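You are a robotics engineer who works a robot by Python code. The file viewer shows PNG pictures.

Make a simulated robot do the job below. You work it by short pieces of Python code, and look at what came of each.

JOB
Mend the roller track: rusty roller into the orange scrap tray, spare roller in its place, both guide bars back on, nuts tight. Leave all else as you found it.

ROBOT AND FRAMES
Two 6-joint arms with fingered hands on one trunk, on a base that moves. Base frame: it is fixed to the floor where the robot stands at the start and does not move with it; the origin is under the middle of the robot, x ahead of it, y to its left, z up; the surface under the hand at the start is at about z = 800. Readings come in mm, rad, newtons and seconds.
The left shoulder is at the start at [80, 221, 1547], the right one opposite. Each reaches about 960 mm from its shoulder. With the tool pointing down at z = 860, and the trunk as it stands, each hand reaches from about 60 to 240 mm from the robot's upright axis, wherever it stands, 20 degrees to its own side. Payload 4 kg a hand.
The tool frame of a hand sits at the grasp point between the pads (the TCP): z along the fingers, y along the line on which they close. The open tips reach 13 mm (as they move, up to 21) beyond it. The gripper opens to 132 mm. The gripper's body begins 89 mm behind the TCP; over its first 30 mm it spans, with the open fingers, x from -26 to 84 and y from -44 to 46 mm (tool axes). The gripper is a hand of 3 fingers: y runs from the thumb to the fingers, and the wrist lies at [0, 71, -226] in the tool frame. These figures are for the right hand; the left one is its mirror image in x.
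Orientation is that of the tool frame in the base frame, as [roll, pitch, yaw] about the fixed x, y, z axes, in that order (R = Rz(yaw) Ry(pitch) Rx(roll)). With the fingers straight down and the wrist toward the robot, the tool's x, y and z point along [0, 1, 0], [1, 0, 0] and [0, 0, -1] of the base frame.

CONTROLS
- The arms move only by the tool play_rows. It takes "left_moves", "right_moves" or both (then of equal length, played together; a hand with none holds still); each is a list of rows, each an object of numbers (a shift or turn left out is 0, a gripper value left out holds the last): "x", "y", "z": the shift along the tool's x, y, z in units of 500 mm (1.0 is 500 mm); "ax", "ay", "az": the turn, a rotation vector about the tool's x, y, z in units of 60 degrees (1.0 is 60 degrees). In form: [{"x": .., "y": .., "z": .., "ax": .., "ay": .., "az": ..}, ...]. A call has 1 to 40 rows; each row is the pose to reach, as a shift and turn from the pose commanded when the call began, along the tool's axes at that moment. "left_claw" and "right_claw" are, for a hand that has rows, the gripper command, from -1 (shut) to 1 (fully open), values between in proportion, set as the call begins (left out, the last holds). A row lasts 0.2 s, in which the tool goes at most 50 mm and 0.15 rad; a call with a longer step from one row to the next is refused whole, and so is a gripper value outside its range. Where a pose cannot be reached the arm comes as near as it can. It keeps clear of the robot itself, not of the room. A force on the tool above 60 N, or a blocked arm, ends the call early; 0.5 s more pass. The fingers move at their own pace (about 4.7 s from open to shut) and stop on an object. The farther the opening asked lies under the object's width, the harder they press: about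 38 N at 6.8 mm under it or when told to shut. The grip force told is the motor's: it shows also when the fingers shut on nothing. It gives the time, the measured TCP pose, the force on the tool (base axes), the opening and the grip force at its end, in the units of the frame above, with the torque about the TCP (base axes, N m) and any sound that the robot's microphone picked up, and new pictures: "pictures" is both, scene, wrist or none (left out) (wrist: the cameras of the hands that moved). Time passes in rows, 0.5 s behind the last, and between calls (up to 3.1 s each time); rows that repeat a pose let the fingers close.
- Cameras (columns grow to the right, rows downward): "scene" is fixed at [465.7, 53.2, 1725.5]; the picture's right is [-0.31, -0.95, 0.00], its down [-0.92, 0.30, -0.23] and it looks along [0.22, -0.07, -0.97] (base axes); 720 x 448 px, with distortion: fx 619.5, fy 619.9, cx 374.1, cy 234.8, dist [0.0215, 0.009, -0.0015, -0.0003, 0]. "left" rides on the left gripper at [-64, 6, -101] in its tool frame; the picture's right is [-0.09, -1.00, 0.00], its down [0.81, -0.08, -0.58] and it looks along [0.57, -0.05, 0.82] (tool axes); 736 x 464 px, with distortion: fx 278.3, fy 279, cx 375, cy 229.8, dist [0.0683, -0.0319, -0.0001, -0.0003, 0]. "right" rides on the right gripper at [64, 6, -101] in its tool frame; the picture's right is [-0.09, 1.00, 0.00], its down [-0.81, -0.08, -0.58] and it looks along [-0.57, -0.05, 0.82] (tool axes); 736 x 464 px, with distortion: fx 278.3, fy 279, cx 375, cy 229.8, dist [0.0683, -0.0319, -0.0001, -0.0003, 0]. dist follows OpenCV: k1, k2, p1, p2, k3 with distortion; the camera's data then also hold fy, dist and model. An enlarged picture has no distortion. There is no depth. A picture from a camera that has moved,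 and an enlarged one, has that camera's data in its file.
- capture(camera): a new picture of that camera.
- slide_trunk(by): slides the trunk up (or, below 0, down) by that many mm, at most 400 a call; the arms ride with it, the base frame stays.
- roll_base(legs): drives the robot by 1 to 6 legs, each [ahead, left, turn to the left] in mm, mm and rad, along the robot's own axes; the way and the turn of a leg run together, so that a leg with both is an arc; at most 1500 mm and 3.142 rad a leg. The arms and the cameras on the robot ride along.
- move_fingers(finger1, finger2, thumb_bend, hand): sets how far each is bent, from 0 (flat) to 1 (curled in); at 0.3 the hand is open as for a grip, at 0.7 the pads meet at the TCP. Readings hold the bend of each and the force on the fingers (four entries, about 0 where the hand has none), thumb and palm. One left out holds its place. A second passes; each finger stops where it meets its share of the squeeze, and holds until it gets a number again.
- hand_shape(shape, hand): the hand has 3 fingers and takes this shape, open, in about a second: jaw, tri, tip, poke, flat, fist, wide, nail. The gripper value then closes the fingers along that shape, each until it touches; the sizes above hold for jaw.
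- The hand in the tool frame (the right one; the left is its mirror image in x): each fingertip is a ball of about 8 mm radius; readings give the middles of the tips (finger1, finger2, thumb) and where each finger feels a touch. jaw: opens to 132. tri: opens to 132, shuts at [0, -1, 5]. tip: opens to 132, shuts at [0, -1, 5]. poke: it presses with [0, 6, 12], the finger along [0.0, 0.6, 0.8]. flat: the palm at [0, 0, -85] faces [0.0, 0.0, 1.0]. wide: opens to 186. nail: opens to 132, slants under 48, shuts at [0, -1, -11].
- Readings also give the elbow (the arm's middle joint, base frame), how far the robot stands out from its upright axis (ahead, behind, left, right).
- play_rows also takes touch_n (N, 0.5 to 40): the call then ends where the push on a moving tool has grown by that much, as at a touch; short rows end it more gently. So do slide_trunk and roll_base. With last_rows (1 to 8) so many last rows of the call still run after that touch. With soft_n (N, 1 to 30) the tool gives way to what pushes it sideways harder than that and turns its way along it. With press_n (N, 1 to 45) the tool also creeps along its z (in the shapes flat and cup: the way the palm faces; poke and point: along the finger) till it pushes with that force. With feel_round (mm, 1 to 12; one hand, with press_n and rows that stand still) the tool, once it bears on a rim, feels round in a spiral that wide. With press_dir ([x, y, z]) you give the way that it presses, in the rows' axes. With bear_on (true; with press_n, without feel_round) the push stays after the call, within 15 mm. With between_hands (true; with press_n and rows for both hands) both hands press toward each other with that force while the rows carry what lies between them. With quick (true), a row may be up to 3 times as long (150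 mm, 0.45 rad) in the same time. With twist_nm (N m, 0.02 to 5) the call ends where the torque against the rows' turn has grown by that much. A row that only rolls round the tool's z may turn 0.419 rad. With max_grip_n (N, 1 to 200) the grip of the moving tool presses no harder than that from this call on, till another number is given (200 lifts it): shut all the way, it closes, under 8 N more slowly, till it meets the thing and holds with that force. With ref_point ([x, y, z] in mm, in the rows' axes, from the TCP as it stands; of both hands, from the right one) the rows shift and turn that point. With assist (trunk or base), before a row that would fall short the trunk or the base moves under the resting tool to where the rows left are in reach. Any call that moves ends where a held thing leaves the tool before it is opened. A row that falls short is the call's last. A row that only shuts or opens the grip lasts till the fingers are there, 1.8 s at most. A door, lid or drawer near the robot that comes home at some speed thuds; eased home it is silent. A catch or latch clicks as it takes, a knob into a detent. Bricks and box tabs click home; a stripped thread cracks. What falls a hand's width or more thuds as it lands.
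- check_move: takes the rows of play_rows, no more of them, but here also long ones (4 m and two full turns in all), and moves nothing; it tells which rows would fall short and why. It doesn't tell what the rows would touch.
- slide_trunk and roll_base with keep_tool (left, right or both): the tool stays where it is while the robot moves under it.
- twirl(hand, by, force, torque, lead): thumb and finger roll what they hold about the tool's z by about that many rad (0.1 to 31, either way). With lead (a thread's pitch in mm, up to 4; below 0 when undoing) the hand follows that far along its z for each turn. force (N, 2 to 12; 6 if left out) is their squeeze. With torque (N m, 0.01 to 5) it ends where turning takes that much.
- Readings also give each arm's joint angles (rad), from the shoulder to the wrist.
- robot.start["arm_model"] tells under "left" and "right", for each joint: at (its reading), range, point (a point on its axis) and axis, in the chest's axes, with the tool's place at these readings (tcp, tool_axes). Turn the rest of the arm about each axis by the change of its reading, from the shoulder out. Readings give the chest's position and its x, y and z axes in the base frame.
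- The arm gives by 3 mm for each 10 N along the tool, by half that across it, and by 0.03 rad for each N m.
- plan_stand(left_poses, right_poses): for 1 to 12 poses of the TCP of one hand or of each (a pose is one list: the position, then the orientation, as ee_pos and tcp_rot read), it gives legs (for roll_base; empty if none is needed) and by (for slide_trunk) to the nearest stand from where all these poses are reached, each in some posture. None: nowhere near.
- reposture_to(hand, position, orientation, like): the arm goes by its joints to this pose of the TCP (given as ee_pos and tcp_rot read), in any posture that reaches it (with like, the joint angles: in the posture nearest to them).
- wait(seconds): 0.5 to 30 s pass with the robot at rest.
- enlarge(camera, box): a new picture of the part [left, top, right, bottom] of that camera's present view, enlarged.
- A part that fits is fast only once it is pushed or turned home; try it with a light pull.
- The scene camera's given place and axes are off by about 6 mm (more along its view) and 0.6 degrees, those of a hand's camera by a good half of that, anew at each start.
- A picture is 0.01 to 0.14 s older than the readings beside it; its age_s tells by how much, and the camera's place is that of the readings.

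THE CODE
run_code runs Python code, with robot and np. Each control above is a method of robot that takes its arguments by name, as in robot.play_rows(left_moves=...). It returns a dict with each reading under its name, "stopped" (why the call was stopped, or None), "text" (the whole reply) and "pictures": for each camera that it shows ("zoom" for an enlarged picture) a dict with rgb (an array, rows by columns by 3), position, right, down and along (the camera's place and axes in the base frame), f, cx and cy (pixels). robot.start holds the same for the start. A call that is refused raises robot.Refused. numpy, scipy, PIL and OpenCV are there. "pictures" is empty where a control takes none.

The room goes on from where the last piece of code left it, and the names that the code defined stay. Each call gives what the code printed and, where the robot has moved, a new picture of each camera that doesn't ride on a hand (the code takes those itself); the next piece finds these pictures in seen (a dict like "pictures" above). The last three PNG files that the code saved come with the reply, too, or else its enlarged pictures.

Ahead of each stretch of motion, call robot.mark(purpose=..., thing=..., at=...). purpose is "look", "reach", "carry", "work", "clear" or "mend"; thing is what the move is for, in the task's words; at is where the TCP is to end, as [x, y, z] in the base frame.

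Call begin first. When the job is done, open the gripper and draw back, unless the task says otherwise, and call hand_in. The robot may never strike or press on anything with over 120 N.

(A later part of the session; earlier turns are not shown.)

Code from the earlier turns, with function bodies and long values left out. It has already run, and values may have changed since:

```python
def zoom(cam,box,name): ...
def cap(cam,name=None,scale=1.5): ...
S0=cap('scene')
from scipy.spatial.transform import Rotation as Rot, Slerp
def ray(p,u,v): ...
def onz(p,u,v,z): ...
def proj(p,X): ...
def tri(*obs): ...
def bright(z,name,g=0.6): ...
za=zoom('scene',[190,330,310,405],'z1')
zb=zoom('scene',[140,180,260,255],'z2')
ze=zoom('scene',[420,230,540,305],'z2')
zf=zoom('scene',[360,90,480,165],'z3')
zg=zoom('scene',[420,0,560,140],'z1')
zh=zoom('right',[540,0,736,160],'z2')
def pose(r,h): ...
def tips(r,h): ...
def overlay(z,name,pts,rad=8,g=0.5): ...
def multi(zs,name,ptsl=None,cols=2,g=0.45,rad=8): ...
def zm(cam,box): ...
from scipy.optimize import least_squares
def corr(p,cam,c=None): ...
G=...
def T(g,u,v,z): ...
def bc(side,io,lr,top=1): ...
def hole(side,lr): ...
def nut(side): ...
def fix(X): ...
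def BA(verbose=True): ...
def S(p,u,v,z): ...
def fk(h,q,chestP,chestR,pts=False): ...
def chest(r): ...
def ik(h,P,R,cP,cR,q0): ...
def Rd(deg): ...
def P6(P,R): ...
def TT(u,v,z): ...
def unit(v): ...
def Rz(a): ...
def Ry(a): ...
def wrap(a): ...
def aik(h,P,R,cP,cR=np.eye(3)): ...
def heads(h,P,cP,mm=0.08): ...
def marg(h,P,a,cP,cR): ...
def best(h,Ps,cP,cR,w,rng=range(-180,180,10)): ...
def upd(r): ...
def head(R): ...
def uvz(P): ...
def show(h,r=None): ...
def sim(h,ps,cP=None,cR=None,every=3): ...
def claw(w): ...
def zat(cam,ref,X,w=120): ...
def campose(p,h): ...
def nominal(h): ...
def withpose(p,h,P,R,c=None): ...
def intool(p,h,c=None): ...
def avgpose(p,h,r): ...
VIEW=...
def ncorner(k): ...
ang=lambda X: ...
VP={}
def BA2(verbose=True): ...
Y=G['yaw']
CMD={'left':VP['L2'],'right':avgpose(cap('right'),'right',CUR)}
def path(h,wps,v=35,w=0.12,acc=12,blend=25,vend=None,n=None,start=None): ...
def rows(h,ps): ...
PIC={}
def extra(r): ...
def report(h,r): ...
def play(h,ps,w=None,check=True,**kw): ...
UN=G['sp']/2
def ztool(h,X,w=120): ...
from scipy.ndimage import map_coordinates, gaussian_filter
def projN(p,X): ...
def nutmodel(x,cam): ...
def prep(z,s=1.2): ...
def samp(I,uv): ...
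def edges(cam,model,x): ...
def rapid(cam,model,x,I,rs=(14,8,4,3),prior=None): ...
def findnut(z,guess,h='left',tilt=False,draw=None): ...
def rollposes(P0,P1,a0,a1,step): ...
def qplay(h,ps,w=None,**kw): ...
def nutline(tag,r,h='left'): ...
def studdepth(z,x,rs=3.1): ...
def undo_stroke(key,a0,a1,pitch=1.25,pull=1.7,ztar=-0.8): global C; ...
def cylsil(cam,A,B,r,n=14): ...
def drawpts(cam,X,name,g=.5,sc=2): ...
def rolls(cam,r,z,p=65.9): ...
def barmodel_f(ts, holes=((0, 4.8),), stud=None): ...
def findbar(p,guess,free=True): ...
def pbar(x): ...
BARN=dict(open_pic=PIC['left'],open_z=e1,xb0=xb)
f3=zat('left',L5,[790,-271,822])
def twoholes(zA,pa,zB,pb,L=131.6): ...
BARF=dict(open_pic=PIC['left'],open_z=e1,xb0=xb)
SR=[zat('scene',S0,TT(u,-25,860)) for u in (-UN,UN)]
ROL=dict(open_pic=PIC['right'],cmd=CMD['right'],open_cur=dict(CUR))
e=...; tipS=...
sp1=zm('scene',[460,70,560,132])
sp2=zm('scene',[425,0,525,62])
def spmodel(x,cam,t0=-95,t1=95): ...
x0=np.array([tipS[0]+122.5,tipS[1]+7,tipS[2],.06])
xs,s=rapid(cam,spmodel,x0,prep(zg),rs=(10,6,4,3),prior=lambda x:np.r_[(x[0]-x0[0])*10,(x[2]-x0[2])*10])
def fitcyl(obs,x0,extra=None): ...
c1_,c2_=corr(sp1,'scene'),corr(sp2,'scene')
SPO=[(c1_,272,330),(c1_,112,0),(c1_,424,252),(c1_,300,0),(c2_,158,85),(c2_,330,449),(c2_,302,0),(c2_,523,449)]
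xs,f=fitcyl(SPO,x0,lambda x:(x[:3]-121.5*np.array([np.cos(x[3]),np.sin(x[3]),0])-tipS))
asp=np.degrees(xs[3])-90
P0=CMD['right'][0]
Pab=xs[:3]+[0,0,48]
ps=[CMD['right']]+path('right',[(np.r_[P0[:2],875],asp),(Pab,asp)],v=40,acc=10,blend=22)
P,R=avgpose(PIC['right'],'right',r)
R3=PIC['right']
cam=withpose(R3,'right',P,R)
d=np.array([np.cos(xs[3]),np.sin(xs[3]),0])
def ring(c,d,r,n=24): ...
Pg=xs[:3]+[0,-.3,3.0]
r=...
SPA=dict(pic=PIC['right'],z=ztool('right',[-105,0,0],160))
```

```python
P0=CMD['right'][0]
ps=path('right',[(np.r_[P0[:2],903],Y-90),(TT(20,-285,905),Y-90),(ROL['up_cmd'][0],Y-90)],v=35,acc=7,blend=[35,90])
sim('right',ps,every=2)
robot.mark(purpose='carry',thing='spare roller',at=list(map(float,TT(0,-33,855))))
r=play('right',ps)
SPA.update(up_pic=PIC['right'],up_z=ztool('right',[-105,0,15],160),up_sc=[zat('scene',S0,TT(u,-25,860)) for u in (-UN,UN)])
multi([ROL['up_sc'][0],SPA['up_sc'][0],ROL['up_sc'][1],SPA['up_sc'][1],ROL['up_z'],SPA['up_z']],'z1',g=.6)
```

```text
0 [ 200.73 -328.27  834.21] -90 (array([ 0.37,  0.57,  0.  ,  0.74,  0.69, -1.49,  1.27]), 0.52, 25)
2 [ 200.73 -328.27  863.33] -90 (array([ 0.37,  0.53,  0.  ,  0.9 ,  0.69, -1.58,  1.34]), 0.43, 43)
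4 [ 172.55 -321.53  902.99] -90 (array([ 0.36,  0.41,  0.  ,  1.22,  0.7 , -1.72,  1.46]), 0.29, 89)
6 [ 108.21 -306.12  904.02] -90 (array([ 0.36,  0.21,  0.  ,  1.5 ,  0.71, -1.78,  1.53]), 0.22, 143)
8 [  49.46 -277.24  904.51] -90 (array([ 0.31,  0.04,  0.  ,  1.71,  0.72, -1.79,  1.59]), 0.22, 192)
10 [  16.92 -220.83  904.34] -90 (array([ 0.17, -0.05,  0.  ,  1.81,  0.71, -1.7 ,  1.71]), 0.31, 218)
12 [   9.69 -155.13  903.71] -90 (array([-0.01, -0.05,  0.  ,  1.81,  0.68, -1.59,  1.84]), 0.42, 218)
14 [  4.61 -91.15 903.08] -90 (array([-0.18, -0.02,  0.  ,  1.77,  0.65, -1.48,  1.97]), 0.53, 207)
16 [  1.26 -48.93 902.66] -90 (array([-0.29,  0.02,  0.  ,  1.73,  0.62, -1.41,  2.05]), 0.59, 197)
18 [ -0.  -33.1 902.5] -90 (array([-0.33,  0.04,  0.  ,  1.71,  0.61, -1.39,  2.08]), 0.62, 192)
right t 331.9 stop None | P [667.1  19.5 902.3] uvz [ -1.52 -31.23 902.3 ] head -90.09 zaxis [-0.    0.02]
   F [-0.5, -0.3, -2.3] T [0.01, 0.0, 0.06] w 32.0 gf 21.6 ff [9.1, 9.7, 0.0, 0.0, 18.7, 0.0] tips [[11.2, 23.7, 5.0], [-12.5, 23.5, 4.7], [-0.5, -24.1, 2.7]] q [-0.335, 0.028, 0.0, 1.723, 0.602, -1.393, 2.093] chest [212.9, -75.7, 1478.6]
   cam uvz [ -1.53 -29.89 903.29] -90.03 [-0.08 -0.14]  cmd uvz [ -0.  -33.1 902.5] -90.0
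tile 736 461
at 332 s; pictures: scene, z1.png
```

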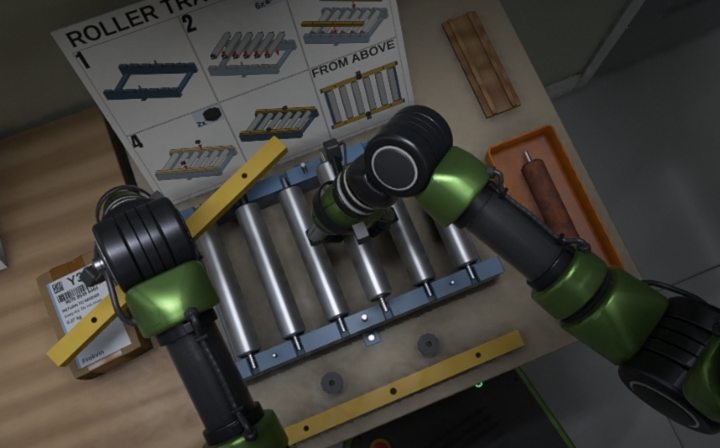

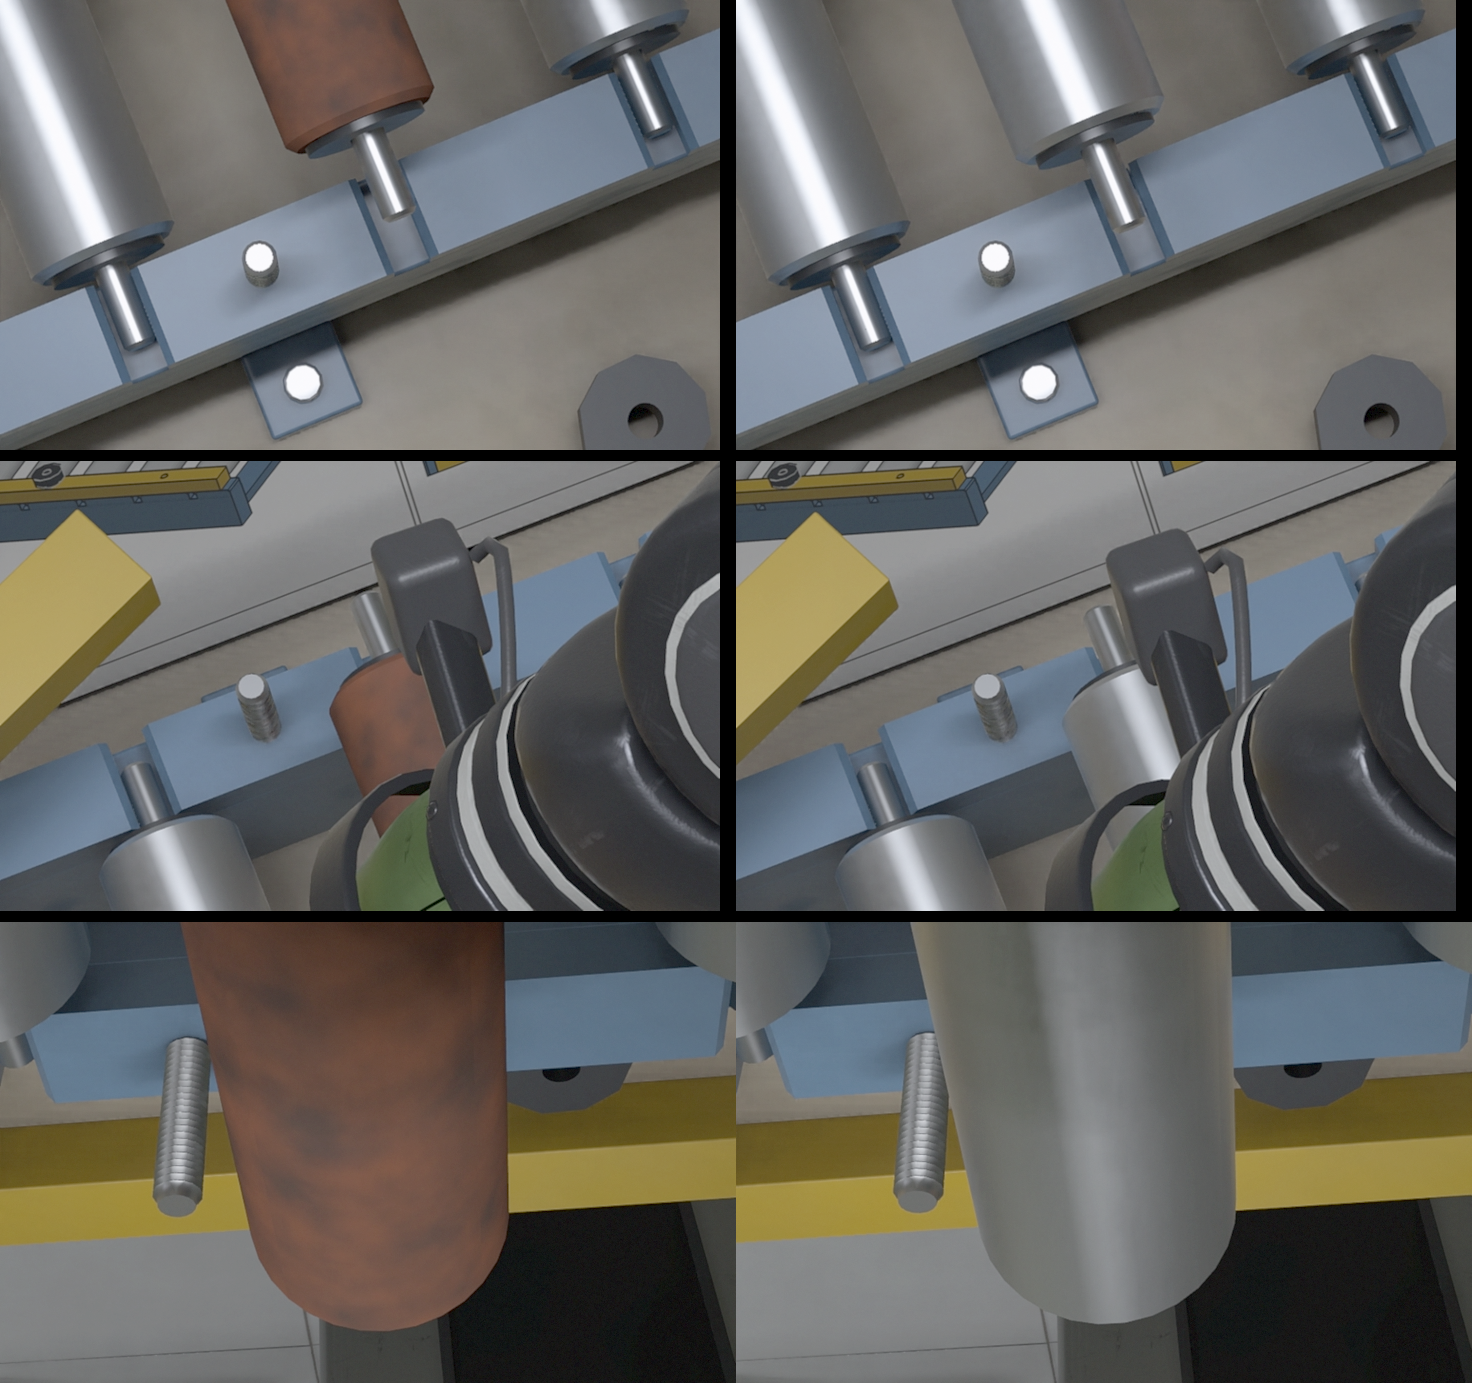

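```python
print('rusty up',uvz(S(ROL['up_sc'][0],399,215,899)),uvz(S(ROL['up_sc'][1],366,135,899)))
A=uvz(S(SPA['up_sc'][0],393,226,898.5));B=uvz(S(SPA['up_sc'][1],362,149,898.5)); print(A,B)
mid=(A+B)/2; dy=np.degrees(np.arctan2(B[1]-A[1],B[0]-A[0])); print(mid,dy)
Pc=uvz(CMD['right'][0]); Pn=TT(Pc[0]-mid[0],Pc[1]+(-33-mid[1]),879); an=Y-90-dy
r=play('right',path('right',[(Pn,an)],v=12,acc=6,vend=5))
sc=[zat('scene',S0,TT(u,-25,860)) for u in (-UN,UN)]
multi([corr(z,'scene') for z in sc],'z1',[[TT(-121.5,-33,875)],[TT(121.5,-33,875)]],g=.6,rad=.5)
```

```text
rusty up [-120.89  -31.84  899.  ] [122.97 -32.57 899.  ]
[-122.58  -29.71  898.5 ] [120.26 -30.48 898.5 ]
[ -1.16 -30.09 898.5 ] -0.1805214076578905
right t 333.1 stop None | P [669.2  16.  878.5] uvz [  0.32 -34.87 878.5 ] head -89.58 zaxis [ 0.35 -0.12]
   F [0.0, 0.3, -2.9] T [-0.01, -0.01, -0.01] w 31.9 gf 22.7 ff [9.0, 10.6, 0.1, 0.1, 19.4, 0.0] tips [[11.2, 23.7, 5.0], [-12.5, 23.5, 4.7], [-0.5, -24.1, 2.7]] q [-0.328, 0.028, 0.0, 1.658, 0.609, -1.342, 2.039] chest [212.9, -75.7, 1478.6]
   cam uvz [  0.48 -32.91 879.49] -89.49 [ 0.28 -0.23]  cmd uvz [  1.16 -36.01 879.  ] -89.82
tile 720 450
at 333 s; pictures: scene, z1.png
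```

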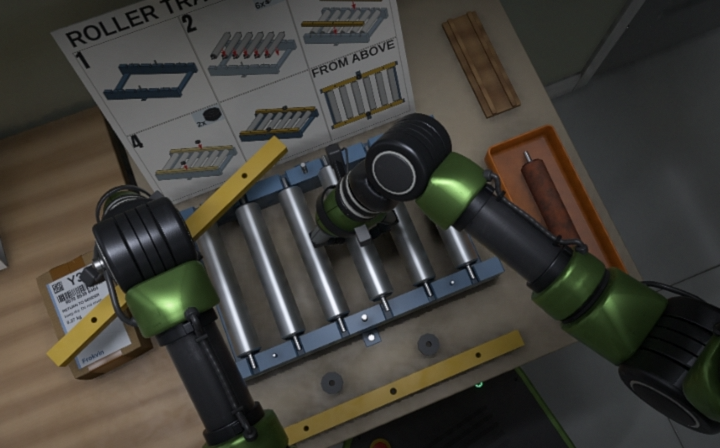

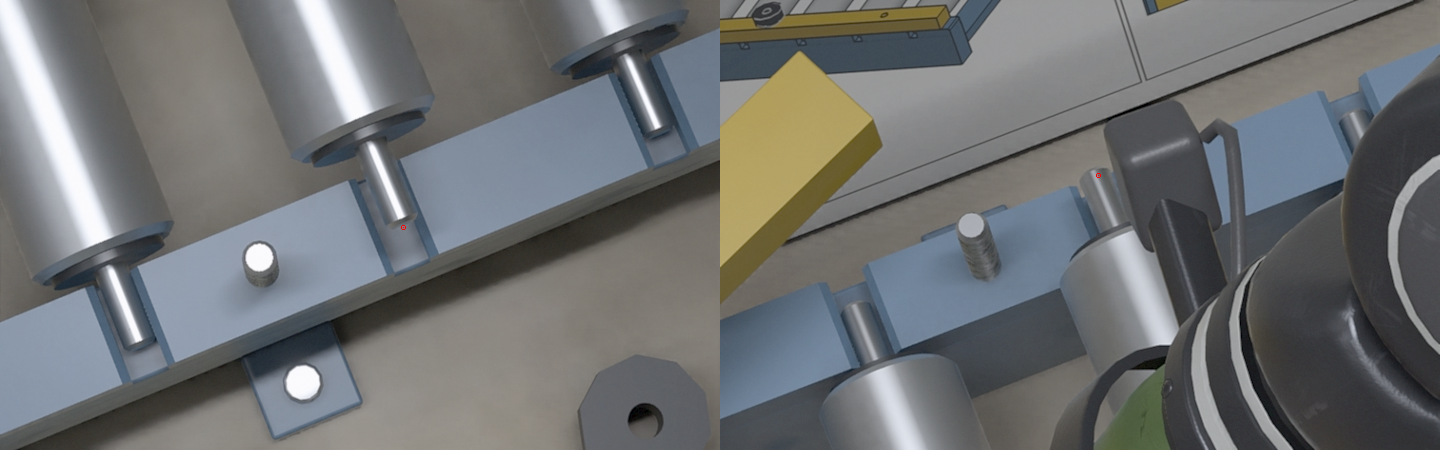

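```python
Pc=uvz(CMD['right'][0]); Rc=CMD['right'][1]
r=play('right',[(TT(Pc[0]-.9,Pc[1]-.1,z),Rc) for z in (876,872,868,864,860,857,855,853,851,849)],touch_n=6)
sc=[zat('scene',S0,TT(u,-25,860)) for u in (-UN,UN)]
multi([corr(z,'scene') for z in sc]+[ROL['z'],ztool('right',[-105,0,0],160)],'z1',[[TT(-121.5,-33,851)],[TT(121.5,-33,851)],[],[]],g=.6,rad=.5)
```

```text
right t 335.8 stop stopped in row 10 (right hand): the force on the tool changed by as much as was asked; the commanded pose now lies on the row's line, as far along as the tool got | P [667.4  16.7 854. ] uvz [ -1.42 -34.04 854.  ] head -89.69 zaxis [ 0.36 -0.24]
   F [0.7, 0.5, -2.2] T [-0.05, -0.03, -0.04] w 32.8 gf 21.4 ff [10.0, 10.5, 0.0, 0.0, 21.4, 0.0] tips [[11.2, 23.7, 5.0], [-12.5, 23.5, 4.7], [-0.5, -24.1, 2.7]] q [-0.328, 0.024, 0.0, 1.588, 0.618, -1.283, 1.997] chest [213.3, -75.4, 1478.5]
   >> stopped in row 10 (right hand): the force on the tool changed by as much as was asked; the commanded pose now lies on the row's line, as far along as the tool got
   cam uvz [ -1.58 -34.27 854.23] -89.64 [ 0.24 -0.27]  cmd uvz [ -1.5  -34.16 854.11] -89.67
tile 736 461
at 336 s; pictures: scene, z1.png
```

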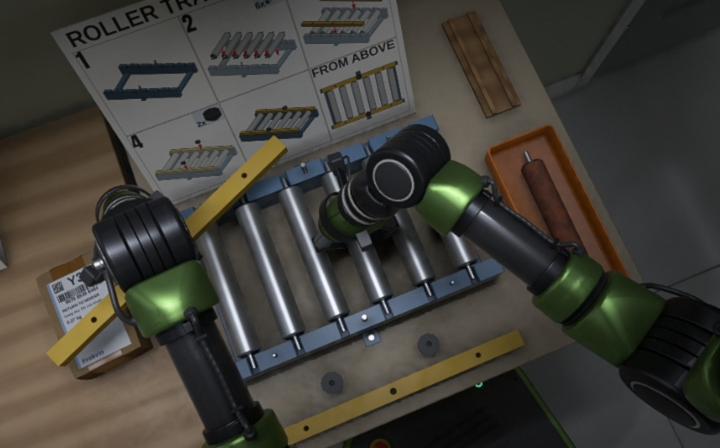

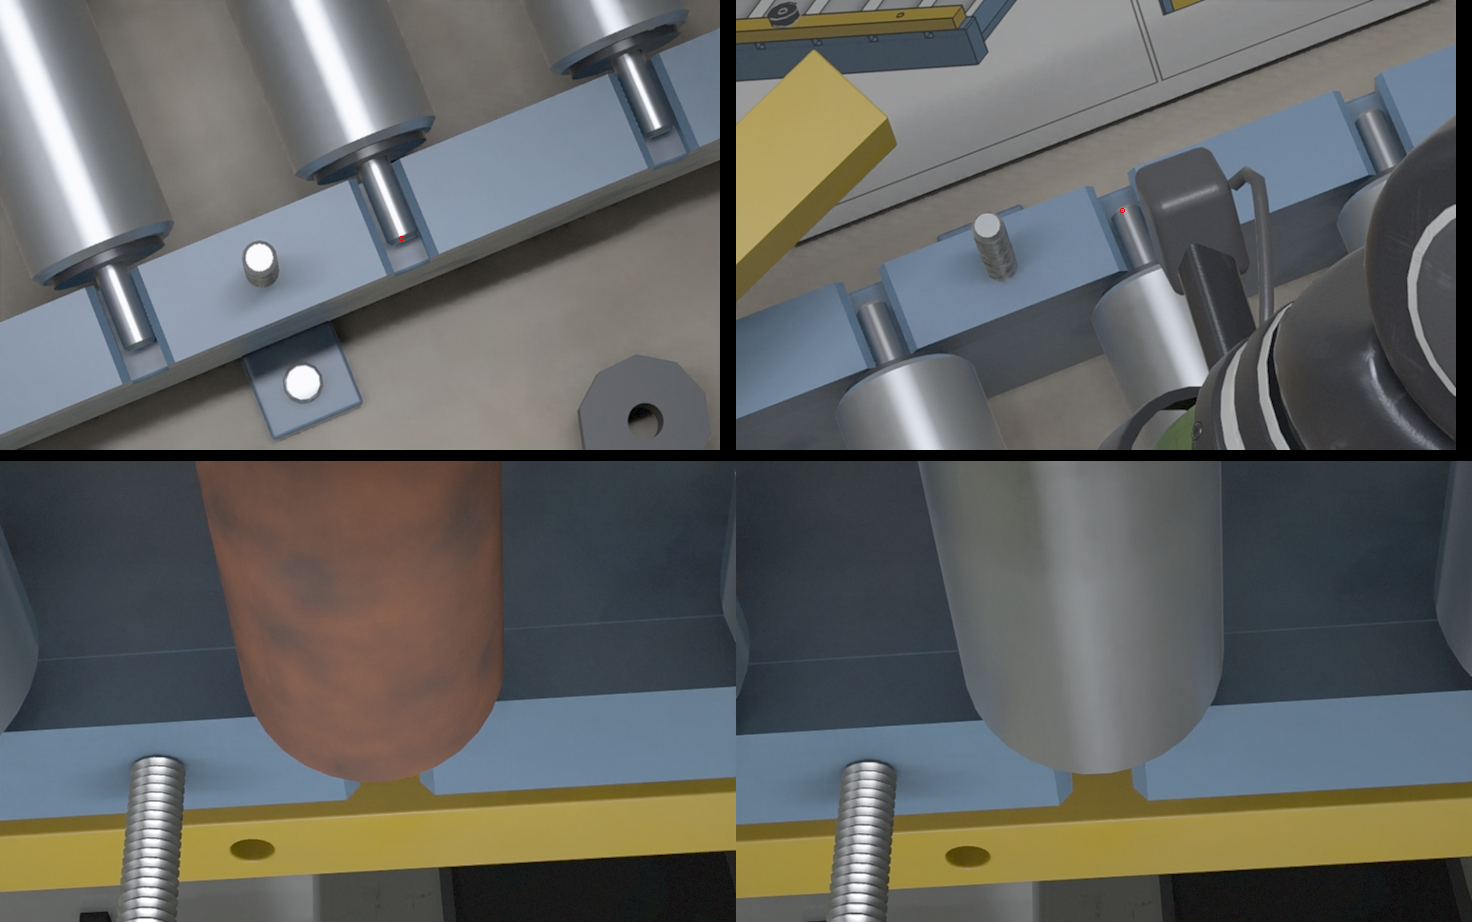

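```python
P0=CMD['right'][0]
pr=[CMD['right']]+path('right',[(np.r_[P0[:2],912],Y-90),(np.array([655,-268,919]),Y-100)],v=35,acc=8,blend=25)
pl=path('left',[(BARF['up_cmd'][0],head(BARF['up_cmd'][1]))],v=28,acc=7)
pl=[CMD['left']]*4+pl; n=max(len(pl),len(pr)); pl=[CMD['left']]*(n-len(pl))+pl; pr=pr+[pr[-1]]*(n-len(pr)); print(n,head(BARF['up_cmd'][1])-Y)
c=robot.check_move(left_moves=rows('left',pl),right_moves=rows('right',pr)); print(c['text']); assert 'every row' in c['text']
robot.mark(purpose='carry',thing='far guide bar',at=list(map(float,BARF['Pb'])))
r=robot.play_rows(left_moves=rows('left',pl),right_moves=rows('right',pr),right_claw=claw(44),pictures='wrist')
assert not r['stopped'], r['text']
CMD['left']=pl[-1]; CMD['right']=pr[-1]; report('left',r); report('right',r)
sc=[zat('scene',S0,TT(UN,v,890)) for v in (150,-150)]; e4=ztool('left',[0,0,-3],200); e5=ztool('left',[150,0,-3],120)
multi([BARF['sc'][0],sc[0],BARF['sc'][1],sc[1]],'z1',g=.6); multi([BARF['up_z'],e4,BARF['up_h'],e5,BARF['up_pic'],PIC['left']],'z2',g=.6)
```

```text
16 -180.1
every row is in reach
left fingertips at the last pose, as now bent (base frame): [[766.0, 69.0, 908.0], [768.0, 46.0, 908.0], [802.0, 60.0, 910.0]]
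right fingertips at the last pose, as now bent (base frame): [[665.0, -292.0, 912.0], [641.0, -290.0, 912.0], [657.0, -244.0, 914.0]]
left t 341.2 stop None | P [783.9  59.7 911.8] uvz [117.89   0.39 911.8 ] head -180.33 zaxis [-0.17  0.39]
   F [0.1, -0.8, -2.1] T [-0.02, 0.02, 0.01] w 21.3 gf 24.7 ff [11.8, 11.7, 0.0, 0.0, 23.4, 0.0] tips [[-12.7, 16.4, 5.3], [11.7, 16.4, 4.7], [-0.3, -18.4, 2.8]] q [-0.469, 0.3, 0.0, 1.405, -0.213, -1.037, -2.82] chest [213.7, -78.3, 1478.5]
   cam uvz [117.66   1.09 912.57] -180.29 [-0.21  0.36]  cmd uvz [119.07   0.34 915.52] -180.1
right t 341.2 stop None | P [ 653.4 -269.6  915.5] uvz [ -36.15 -318.57  915.5 ] head -100.24 zaxis [-0.41  0.48]
   F [0.3, -0.5, -0.6] T [0.03, -0.04, 0.06] w 44.5 gf 0.1 ff [0.1, 0.0, 0.0, 0.0, 0.1, 0.0] tips [[11.1, 28.5, 4.9], [-12.6, 28.8, 5.1], [0.3, -30.7, 3.8]] q [0.489, -0.185, 0.0, 1.981, 0.726, -1.826, 1.627] chest [213.7, -78.3, 1478.5]
   cam uvz [ -34.77 -318.55  916.83] -100.14 [-0.4   0.39]  cmd uvz [ -34.44 -317.09  919.  ] -100.0
tile 720 450
tile 736 464
at 341 s; pictures: scene, z1.png, z2.png
```

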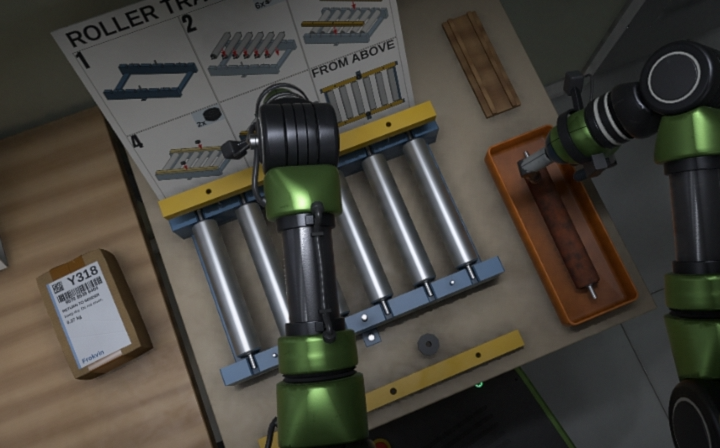

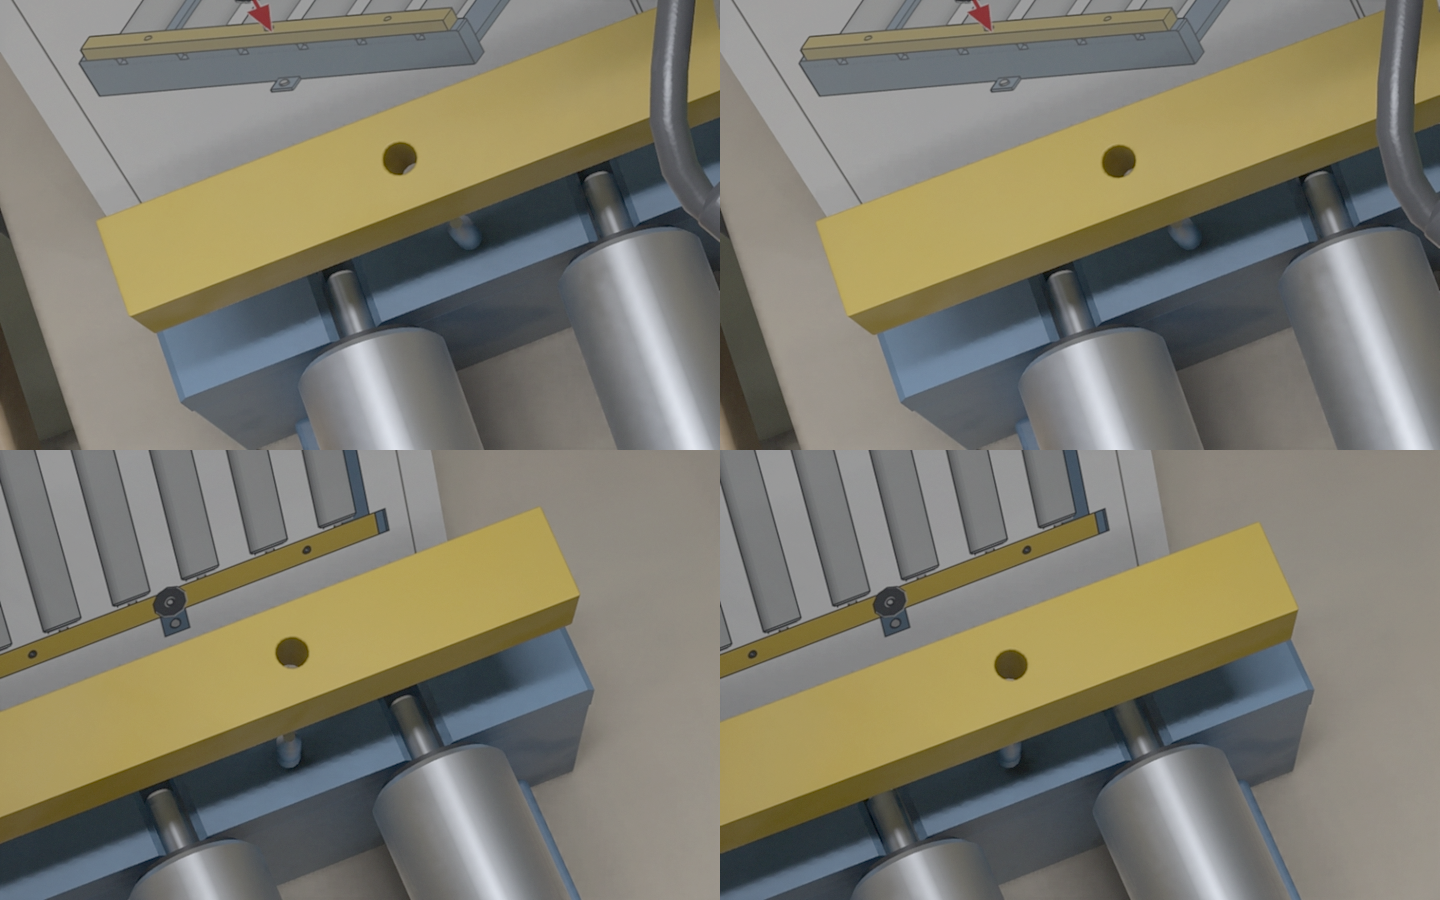

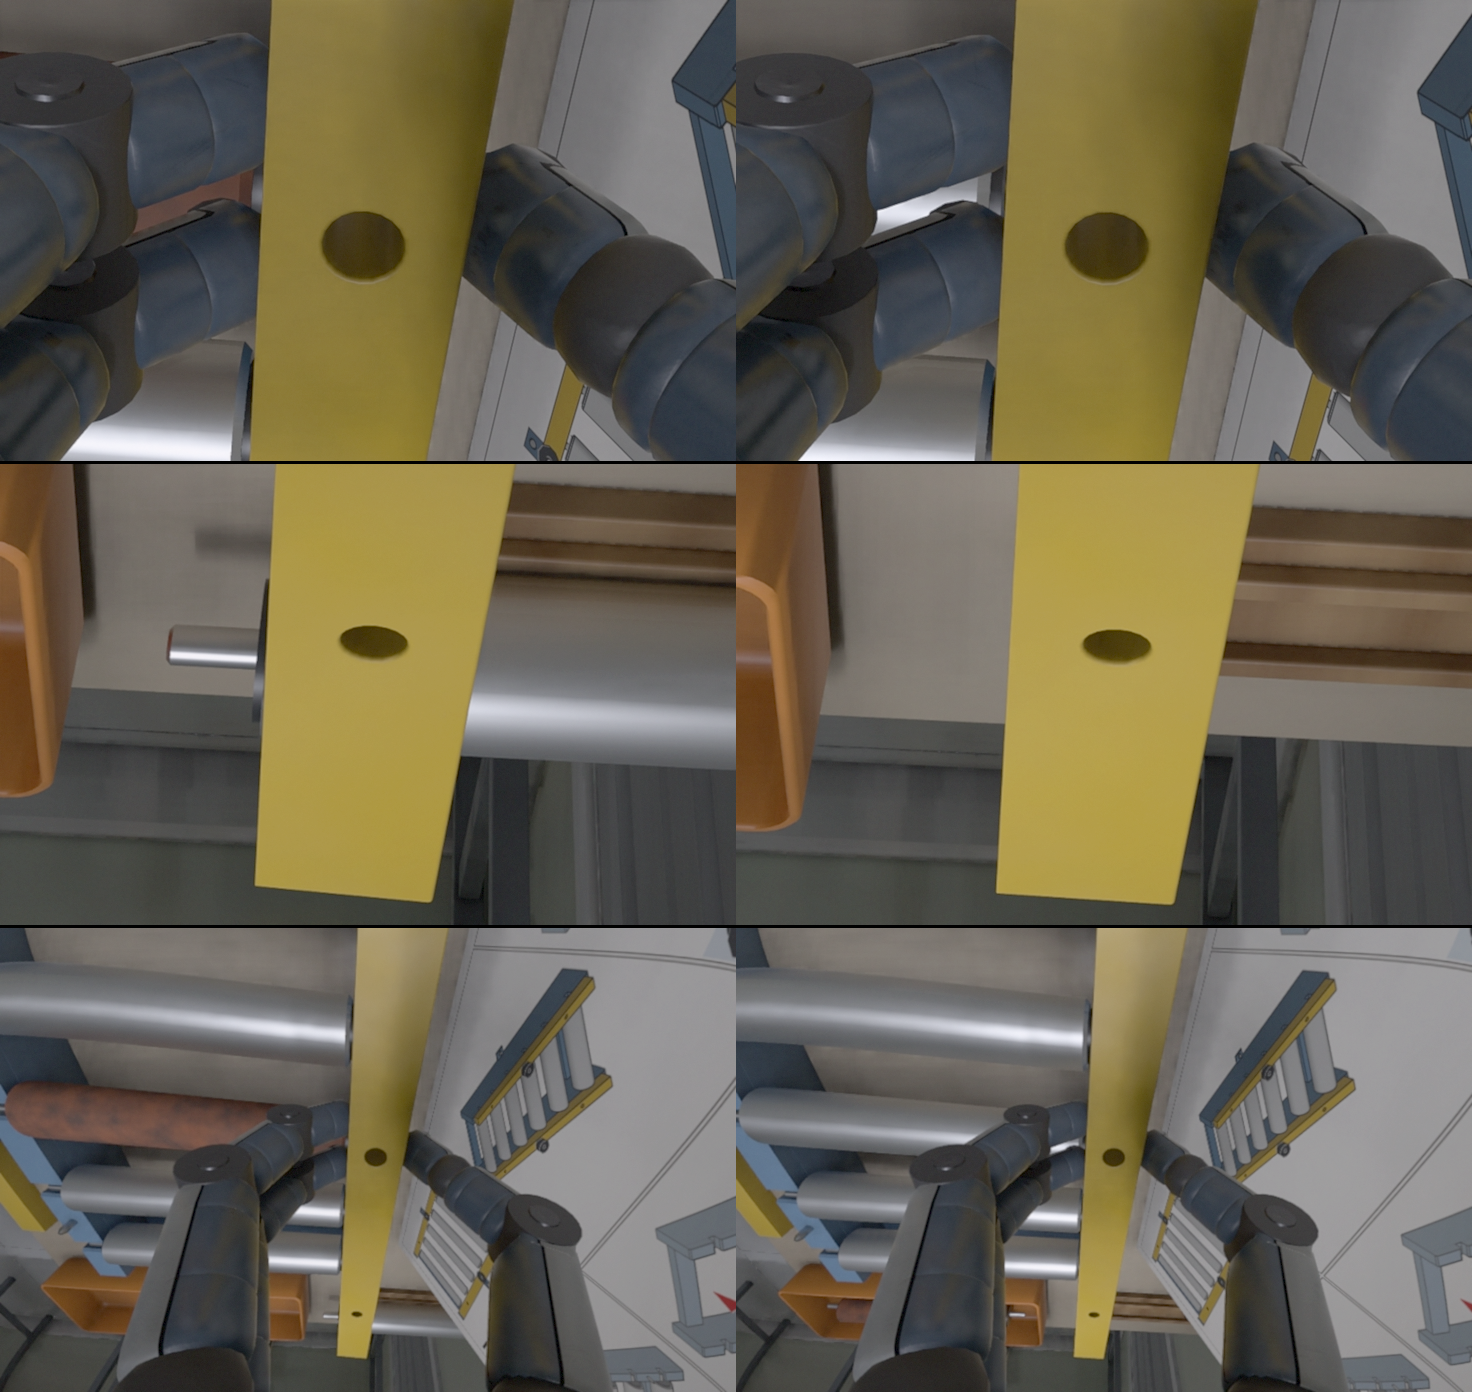

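```python
def barworld(x,sg,hw=11.85,hl=199.2,hr=4.1):
    R=Rz(np.radians(G['yaw']))@Rot.from_euler('xz',[x[4],x[3]],degrees=True).as_matrix(); A=[];B=[]
    for e in (1,-1):
        for t in np.linspace(112,195,14): A.append([e*hw,sg*t,0]);B.append([e*hw,sg*t+.1,0])
    for t in np.linspace(-9,9,10): A.append([t,sg*hl,0]);B.append([t+.1,sg*hl,0])
    for a in np.linspace(0,2*np.pi,24,endpoint=False): A.append([hr*np.cos(a),sg*131.55+hr*np.sin(a),0]);B.append([hr*np.cos(a+.01),sg*131.55+hr*np.sin(a+.01),0])
    c=TT(*x[:3]); return np.array(A)@R.T+c,np.array(B)@R.T+c
def yellow(z,s=1.0):
    a=z['rgb'].astype(float)/255; y=(a[...,0]+a[...,1])/2-a[...,2]; return gaussian_filter(y,s)
def fitbarscene(zs,x0,zsig=1.0,psig=.1,draw=None):
    x=np.array(x0,float); cams=[corr(z,'scene') for z in zs]; Is=[yellow(z) for z in zs]
    ms=[lambda x,c:barworld(x,1),lambda x,c:barworld(x,-1)]
    for r_ in (14,8,4,3):
        TG_=[]
        for cam,I,m in zip(cams,Is,ms):
            a,n=edges(cam,m,x); s=np.arange(-r_-1,r_+1.01,.125); uv=a[:,None]+s[None,:,None]*n[:,None]
            V=map_coordinates(I,[uv[...,1],uv[...,0]],order=3,mode='nearest'); g=abs(V[:,16:]-V[:,:-16]); ss=s[8:-8]; j=np.argmax(g,1)
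            TG_.append((a+ss[j][:,None]*n,n,np.minimum(g.max(1)/.05,1)**2))
        f=lambda x:np.concatenate([w*np.sum((edges(cam,m,x)[0]-tg)*n,1)/2 for cam,m,(tg,n,w) in zip(cams,ms,TG_)]+[[(x[2]-x0[2])/zsig,(x[4]-x0[4])/psig]])
        o=least_squares(f,x,loss='soft_l1',f_scale=1); x=o.x
    if draw: multi(cams,draw,[m(x,None)[0] for m in ms],rad=.1,g=.6)
    return x,round(float(np.sqrt(np.mean(o.fun**2))*2),2)
REFF=fitbarscene([zb,zf],[UN,0,875.2,0,0],psig=.001); print('far ref',REFF)
REFN=fitbarscene([za,ze],[-UN,0,875.2,0,0],psig=.001); print('near ref',REFN)
print('far up',fitbarscene(BARF['sc'],[UN,0,918.5,0,0.05]))
PIC['left']=cap('left'); P,R=campose(PIC['left'],'left'); print(uvz(P),head(R)-Y,np.degrees(R[:2,2]))
sc=[zat('scene',S0,TT(UN,v,890)) for v in (150,-150)]
xn=fitbarscene(sc,[UN,0,916,0,0.33],draw='z1'); print('now',xn)
```

```text
far ref (array([116.62,   0.19, 875.37,   0.02,   0.  ]), 0.96)
near ref (array([-116.6 ,    0.14,  875.65,    0.01,    0.  ]), 1.1)
far up (array([116.71,   0.27, 920.79,  -0.01,   0.05]), 1.12)
[117.66   1.09 912.57] -180.29332282625148 [-0.21  0.36]
tile 720 450
now (array([116.26,   1.02, 917.78,  -0.38,   0.33]), 0.98)
at 341 s; pictures: z1.png
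```

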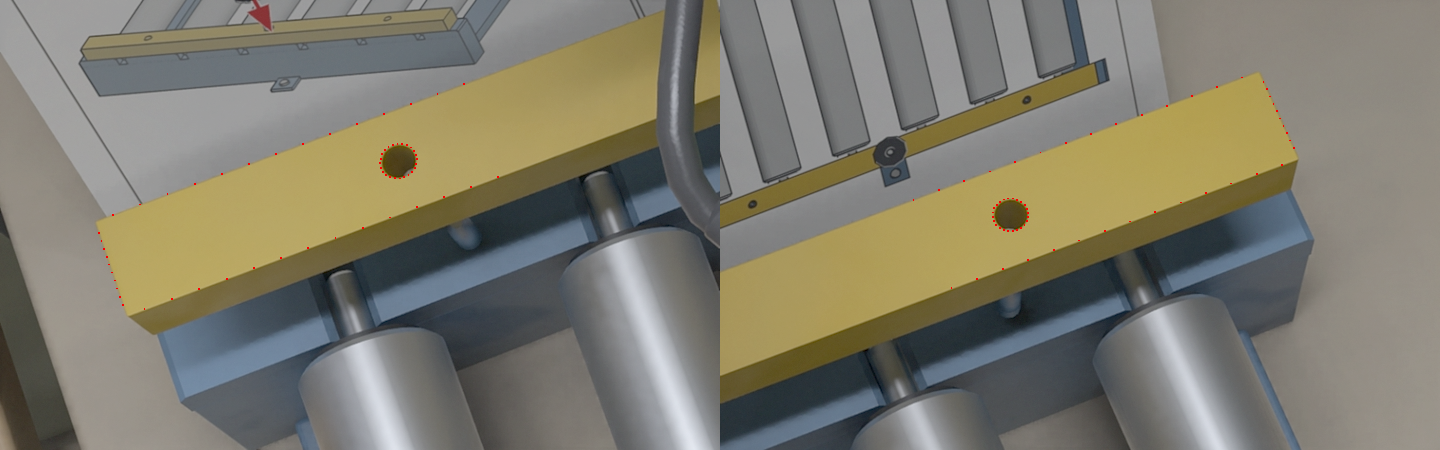

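```python
def nudge(h,du=0,dv=0,dz=0,dyaw=0,dpitch=0,droll=0,start=None):
    P,R=start or CMD[h]; Rt=Rz(np.radians(G['yaw']))
    return P+Rt@np.array([du,dv,dz]), Rot.from_rotvec(Rt@np.radians([dpitch,droll,dyaw])).as_matrix()@R
x=xn[0]
ps=[nudge('left',t*(116.6-x[0]),t*(0.2-x[1]),tz*(907.5-x[2]),t*(-x[3]*.7),-t*.2) for t,tz in ((.5,.3),(1,.7),(1,1))]
r=play('left',ps)
P,R=avgpose(PIC['left'],'left',r); pit=np.degrees(R[:,2]@Rz(np.radians(Y))[:,1]); print(pit)
sc=[zat('scene',S0,TT(UN,v,890)) for v in (150,-150)]
xn=fitbarscene(sc,[UN,0,907,0,pit],draw='z1'); print('now',xn)
```

```text
left t 342.3 stop None | P [783.9  59.  903.2] uvz [117.84  -0.3  903.2 ] head -180.33 zaxis [-0.18  0.5 ]
   F [-0.5, 0.1, -1.4] T [-0.02, -0.02, 0.01] w 21.3 gf 24.9 ff [11.8, 11.7, 0.1, 0.0, 23.5, 0.0] tips [[-12.7, 16.4, 5.3], [11.7, 16.4, 4.7], [-0.3, -18.4, 2.8]] q [-0.471, 0.302, 0.0, 1.375, -0.218, -1.011, -2.812] chest [213.8, -78.3, 1478.5]
   cam uvz [118.49   0.3  903.53] -180.3 [-0.16  0.4 ]  cmd uvz [119.41  -0.47 905.24] -179.83
0.46300087378849253
tile 720 450
now (array([116.53,  -0.67, 908.72,  -0.35,   0.45]), 0.96)
at 342 s; pictures: scene, z1.png
```

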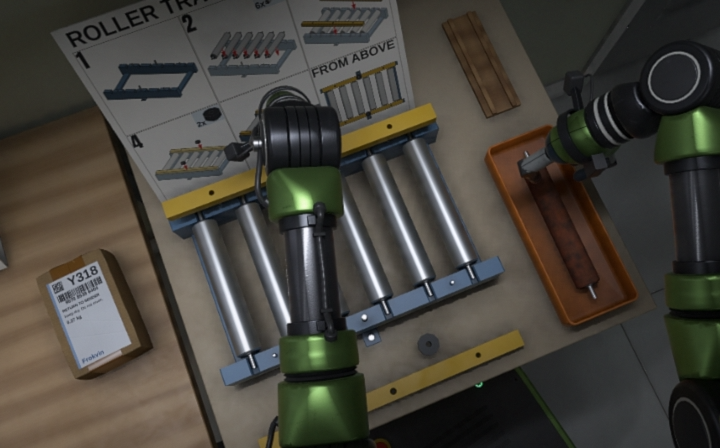

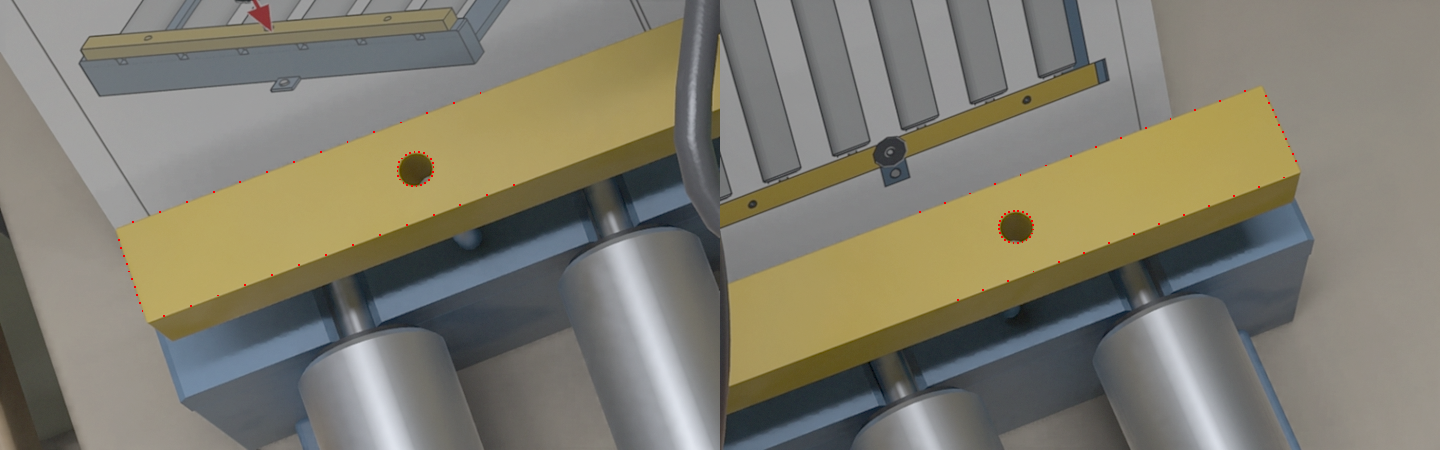

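```python
ps=[nudge('left',0.05,.65,-d,.25,-.1) for d in (2,4,6,9,13,17,21,24,27,30,32,34,36,38)]
r=play('left',ps,touch_n=8)
sc=[zat('scene',S0,TT(UN,v,880)) for v in (150,-150)]
P,R=avgpose(PIC['left'],'left',r)
xn=fitbarscene(sc,[UN,0,P[2]+4.5,0,0],draw='z1'); print('now',xn)
multi([BARF['z'],ztool('left',[0,0,-3],200),BARF['pic'],PIC['left']],'z2',g=.6)
```

```text
left t 345.9 stop stopped in row 14 (left hand): the force on the tool changed by as much as was asked; the commanded pose now lies on the row's line, as far along as the tool got | P [783.8  58.6 869. ] uvz [117.71  -0.7  869.  ] head -179.87 zaxis [-0.08 -0.18]
   F [0.0, 0.7, 0.1] T [-0.02, 0.02, -0.04] w 21.3 gf 25.0 ff [12.4, 12.1, 0.0, 0.1, 24.5, 0.0] tips [[-11.8, 17.3, 3.9], [11.5, 16.6, 4.4], [-0.3, -18.4, 2.8]] q [-0.468, 0.305, 0.0, 1.271, -0.229, -0.911, -2.777] chest [213.8, -78.4, 1478.4]
   >> stopped in row 14 (left hand): the force on the tool changed by as much as was asked; the commanded pose now lies on the row's line, as far along as the tool got
   cam uvz [118.96   0.69 869.52] -179.82 [-0.05 -0.21]  cmd uvz [118.34  -0.   869.26] -179.85
tile 720 450
now (array([117.25,  -0.41, 875.36,   0.06,  -0.  ]), 0.93)
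tile 736 464
at 346 s; pictures: scene, z1.png, z2.png
```

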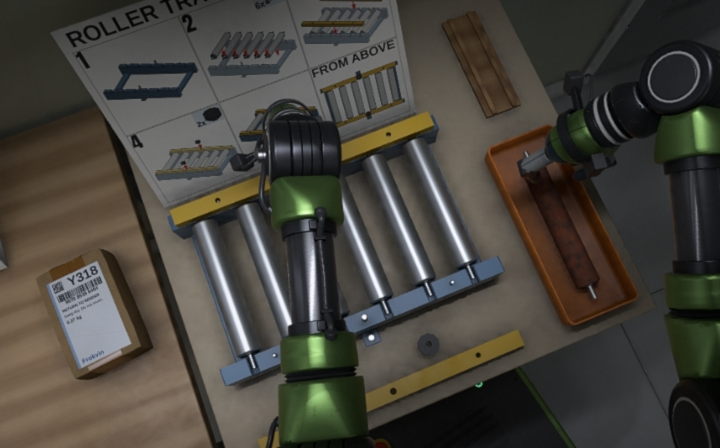

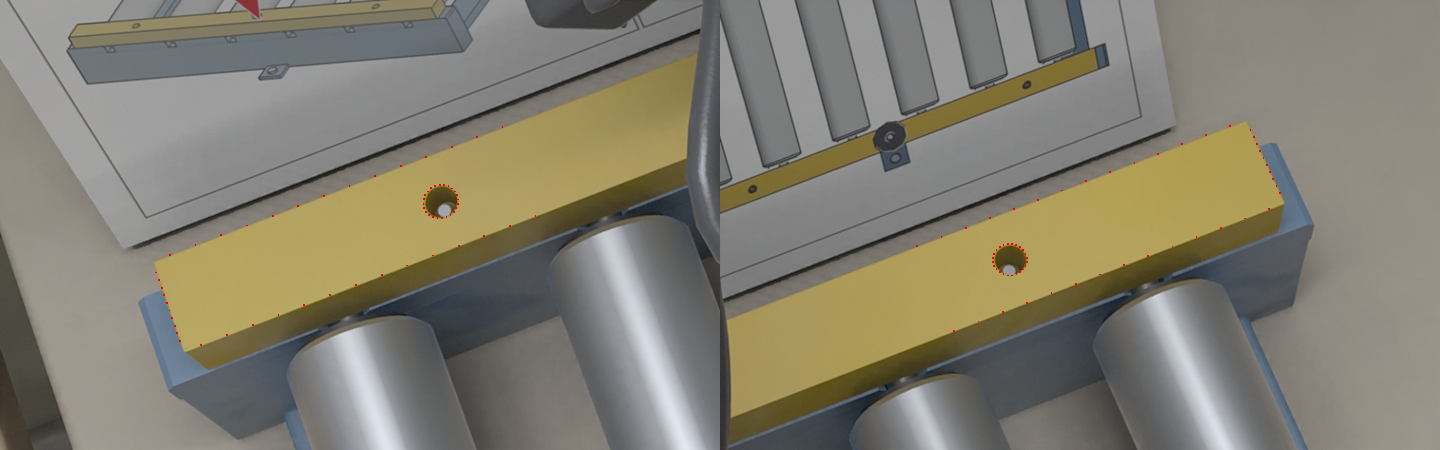

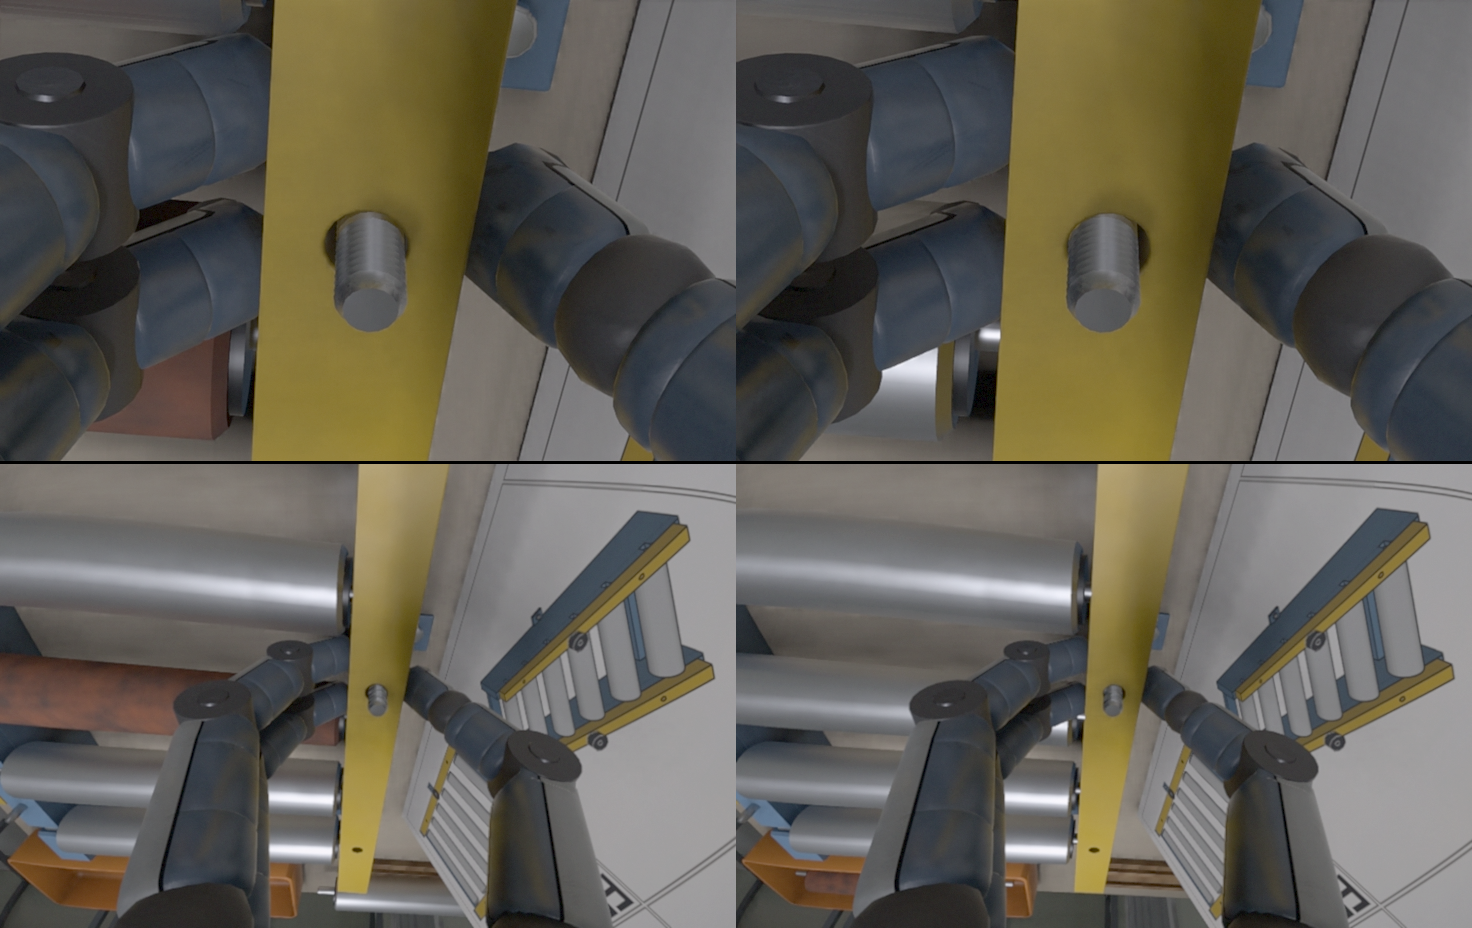

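```python
P0=CMD['left'][0]; Pt=BARN['table_cmd'][0]
ps=[CMD['left']]+path('left',[(np.r_[P0[:2],915],Y-180),(np.r_[Pt[:2],915],Y-180),(np.r_[Pt[:2],840],Y-180)],v=40,acc=9,blend=[22,35])
robot.mark(purpose='reach',thing='near guide bar',at=list(map(float,Pt)))
r=play('left',ps,w=34)
xb,s=findbar(PIC['left'],[0,0,23,0,0,0],free=False); print(pbar(xb),s)
g1=ztool('left',[0,0,23]); g2=ztool('left',[132,0,23])
scf=[zat('scene',S0,TT(UN,v,880)) for v in (150,-150)]; print(fitbarscene(scf,[UN,0,875.3,0,0]))
multi([g1,g2,PIC['left'],zat('scene',S0,TT(UN,-10,880))],'z1',g=.6)
```

```text
left t 351.6 stop None | P [445.8  34.7 838.2] uvz [-221.13   -0.02  838.2 ] head -179.87 zaxis [ 0.05 -0.17]
   F [0.4, 0.8, 0.2] T [0.0, 0.03, -0.01] w 35.0 gf 0.0 ff [0.0, 0.0, 0.2, 0.0, 0.1, 0.1] tips [[-11.7, 25.1, 5.7], [12.2, 24.5, 4.6], [-0.5, -26.0, 3.8]] q [-0.988, -0.503, 0.0, 1.99, -0.567, -1.037, -2.154] chest [212.9, -77.5, 1477.6]
   cam uvz [-221.55   -0.08  839.47] -179.86 [ 0.   -0.24]  cmd uvz [-221.44    0.5   840.  ] -180.0
[ 2.77 -0.   23.    0.06  0.   -0.01] 1.0
(array([117.18,  -0.44, 875.46,   0.06,   0.  ]), 0.88)
tile 736 464
at 352 s; pictures: scene, z1.png
```

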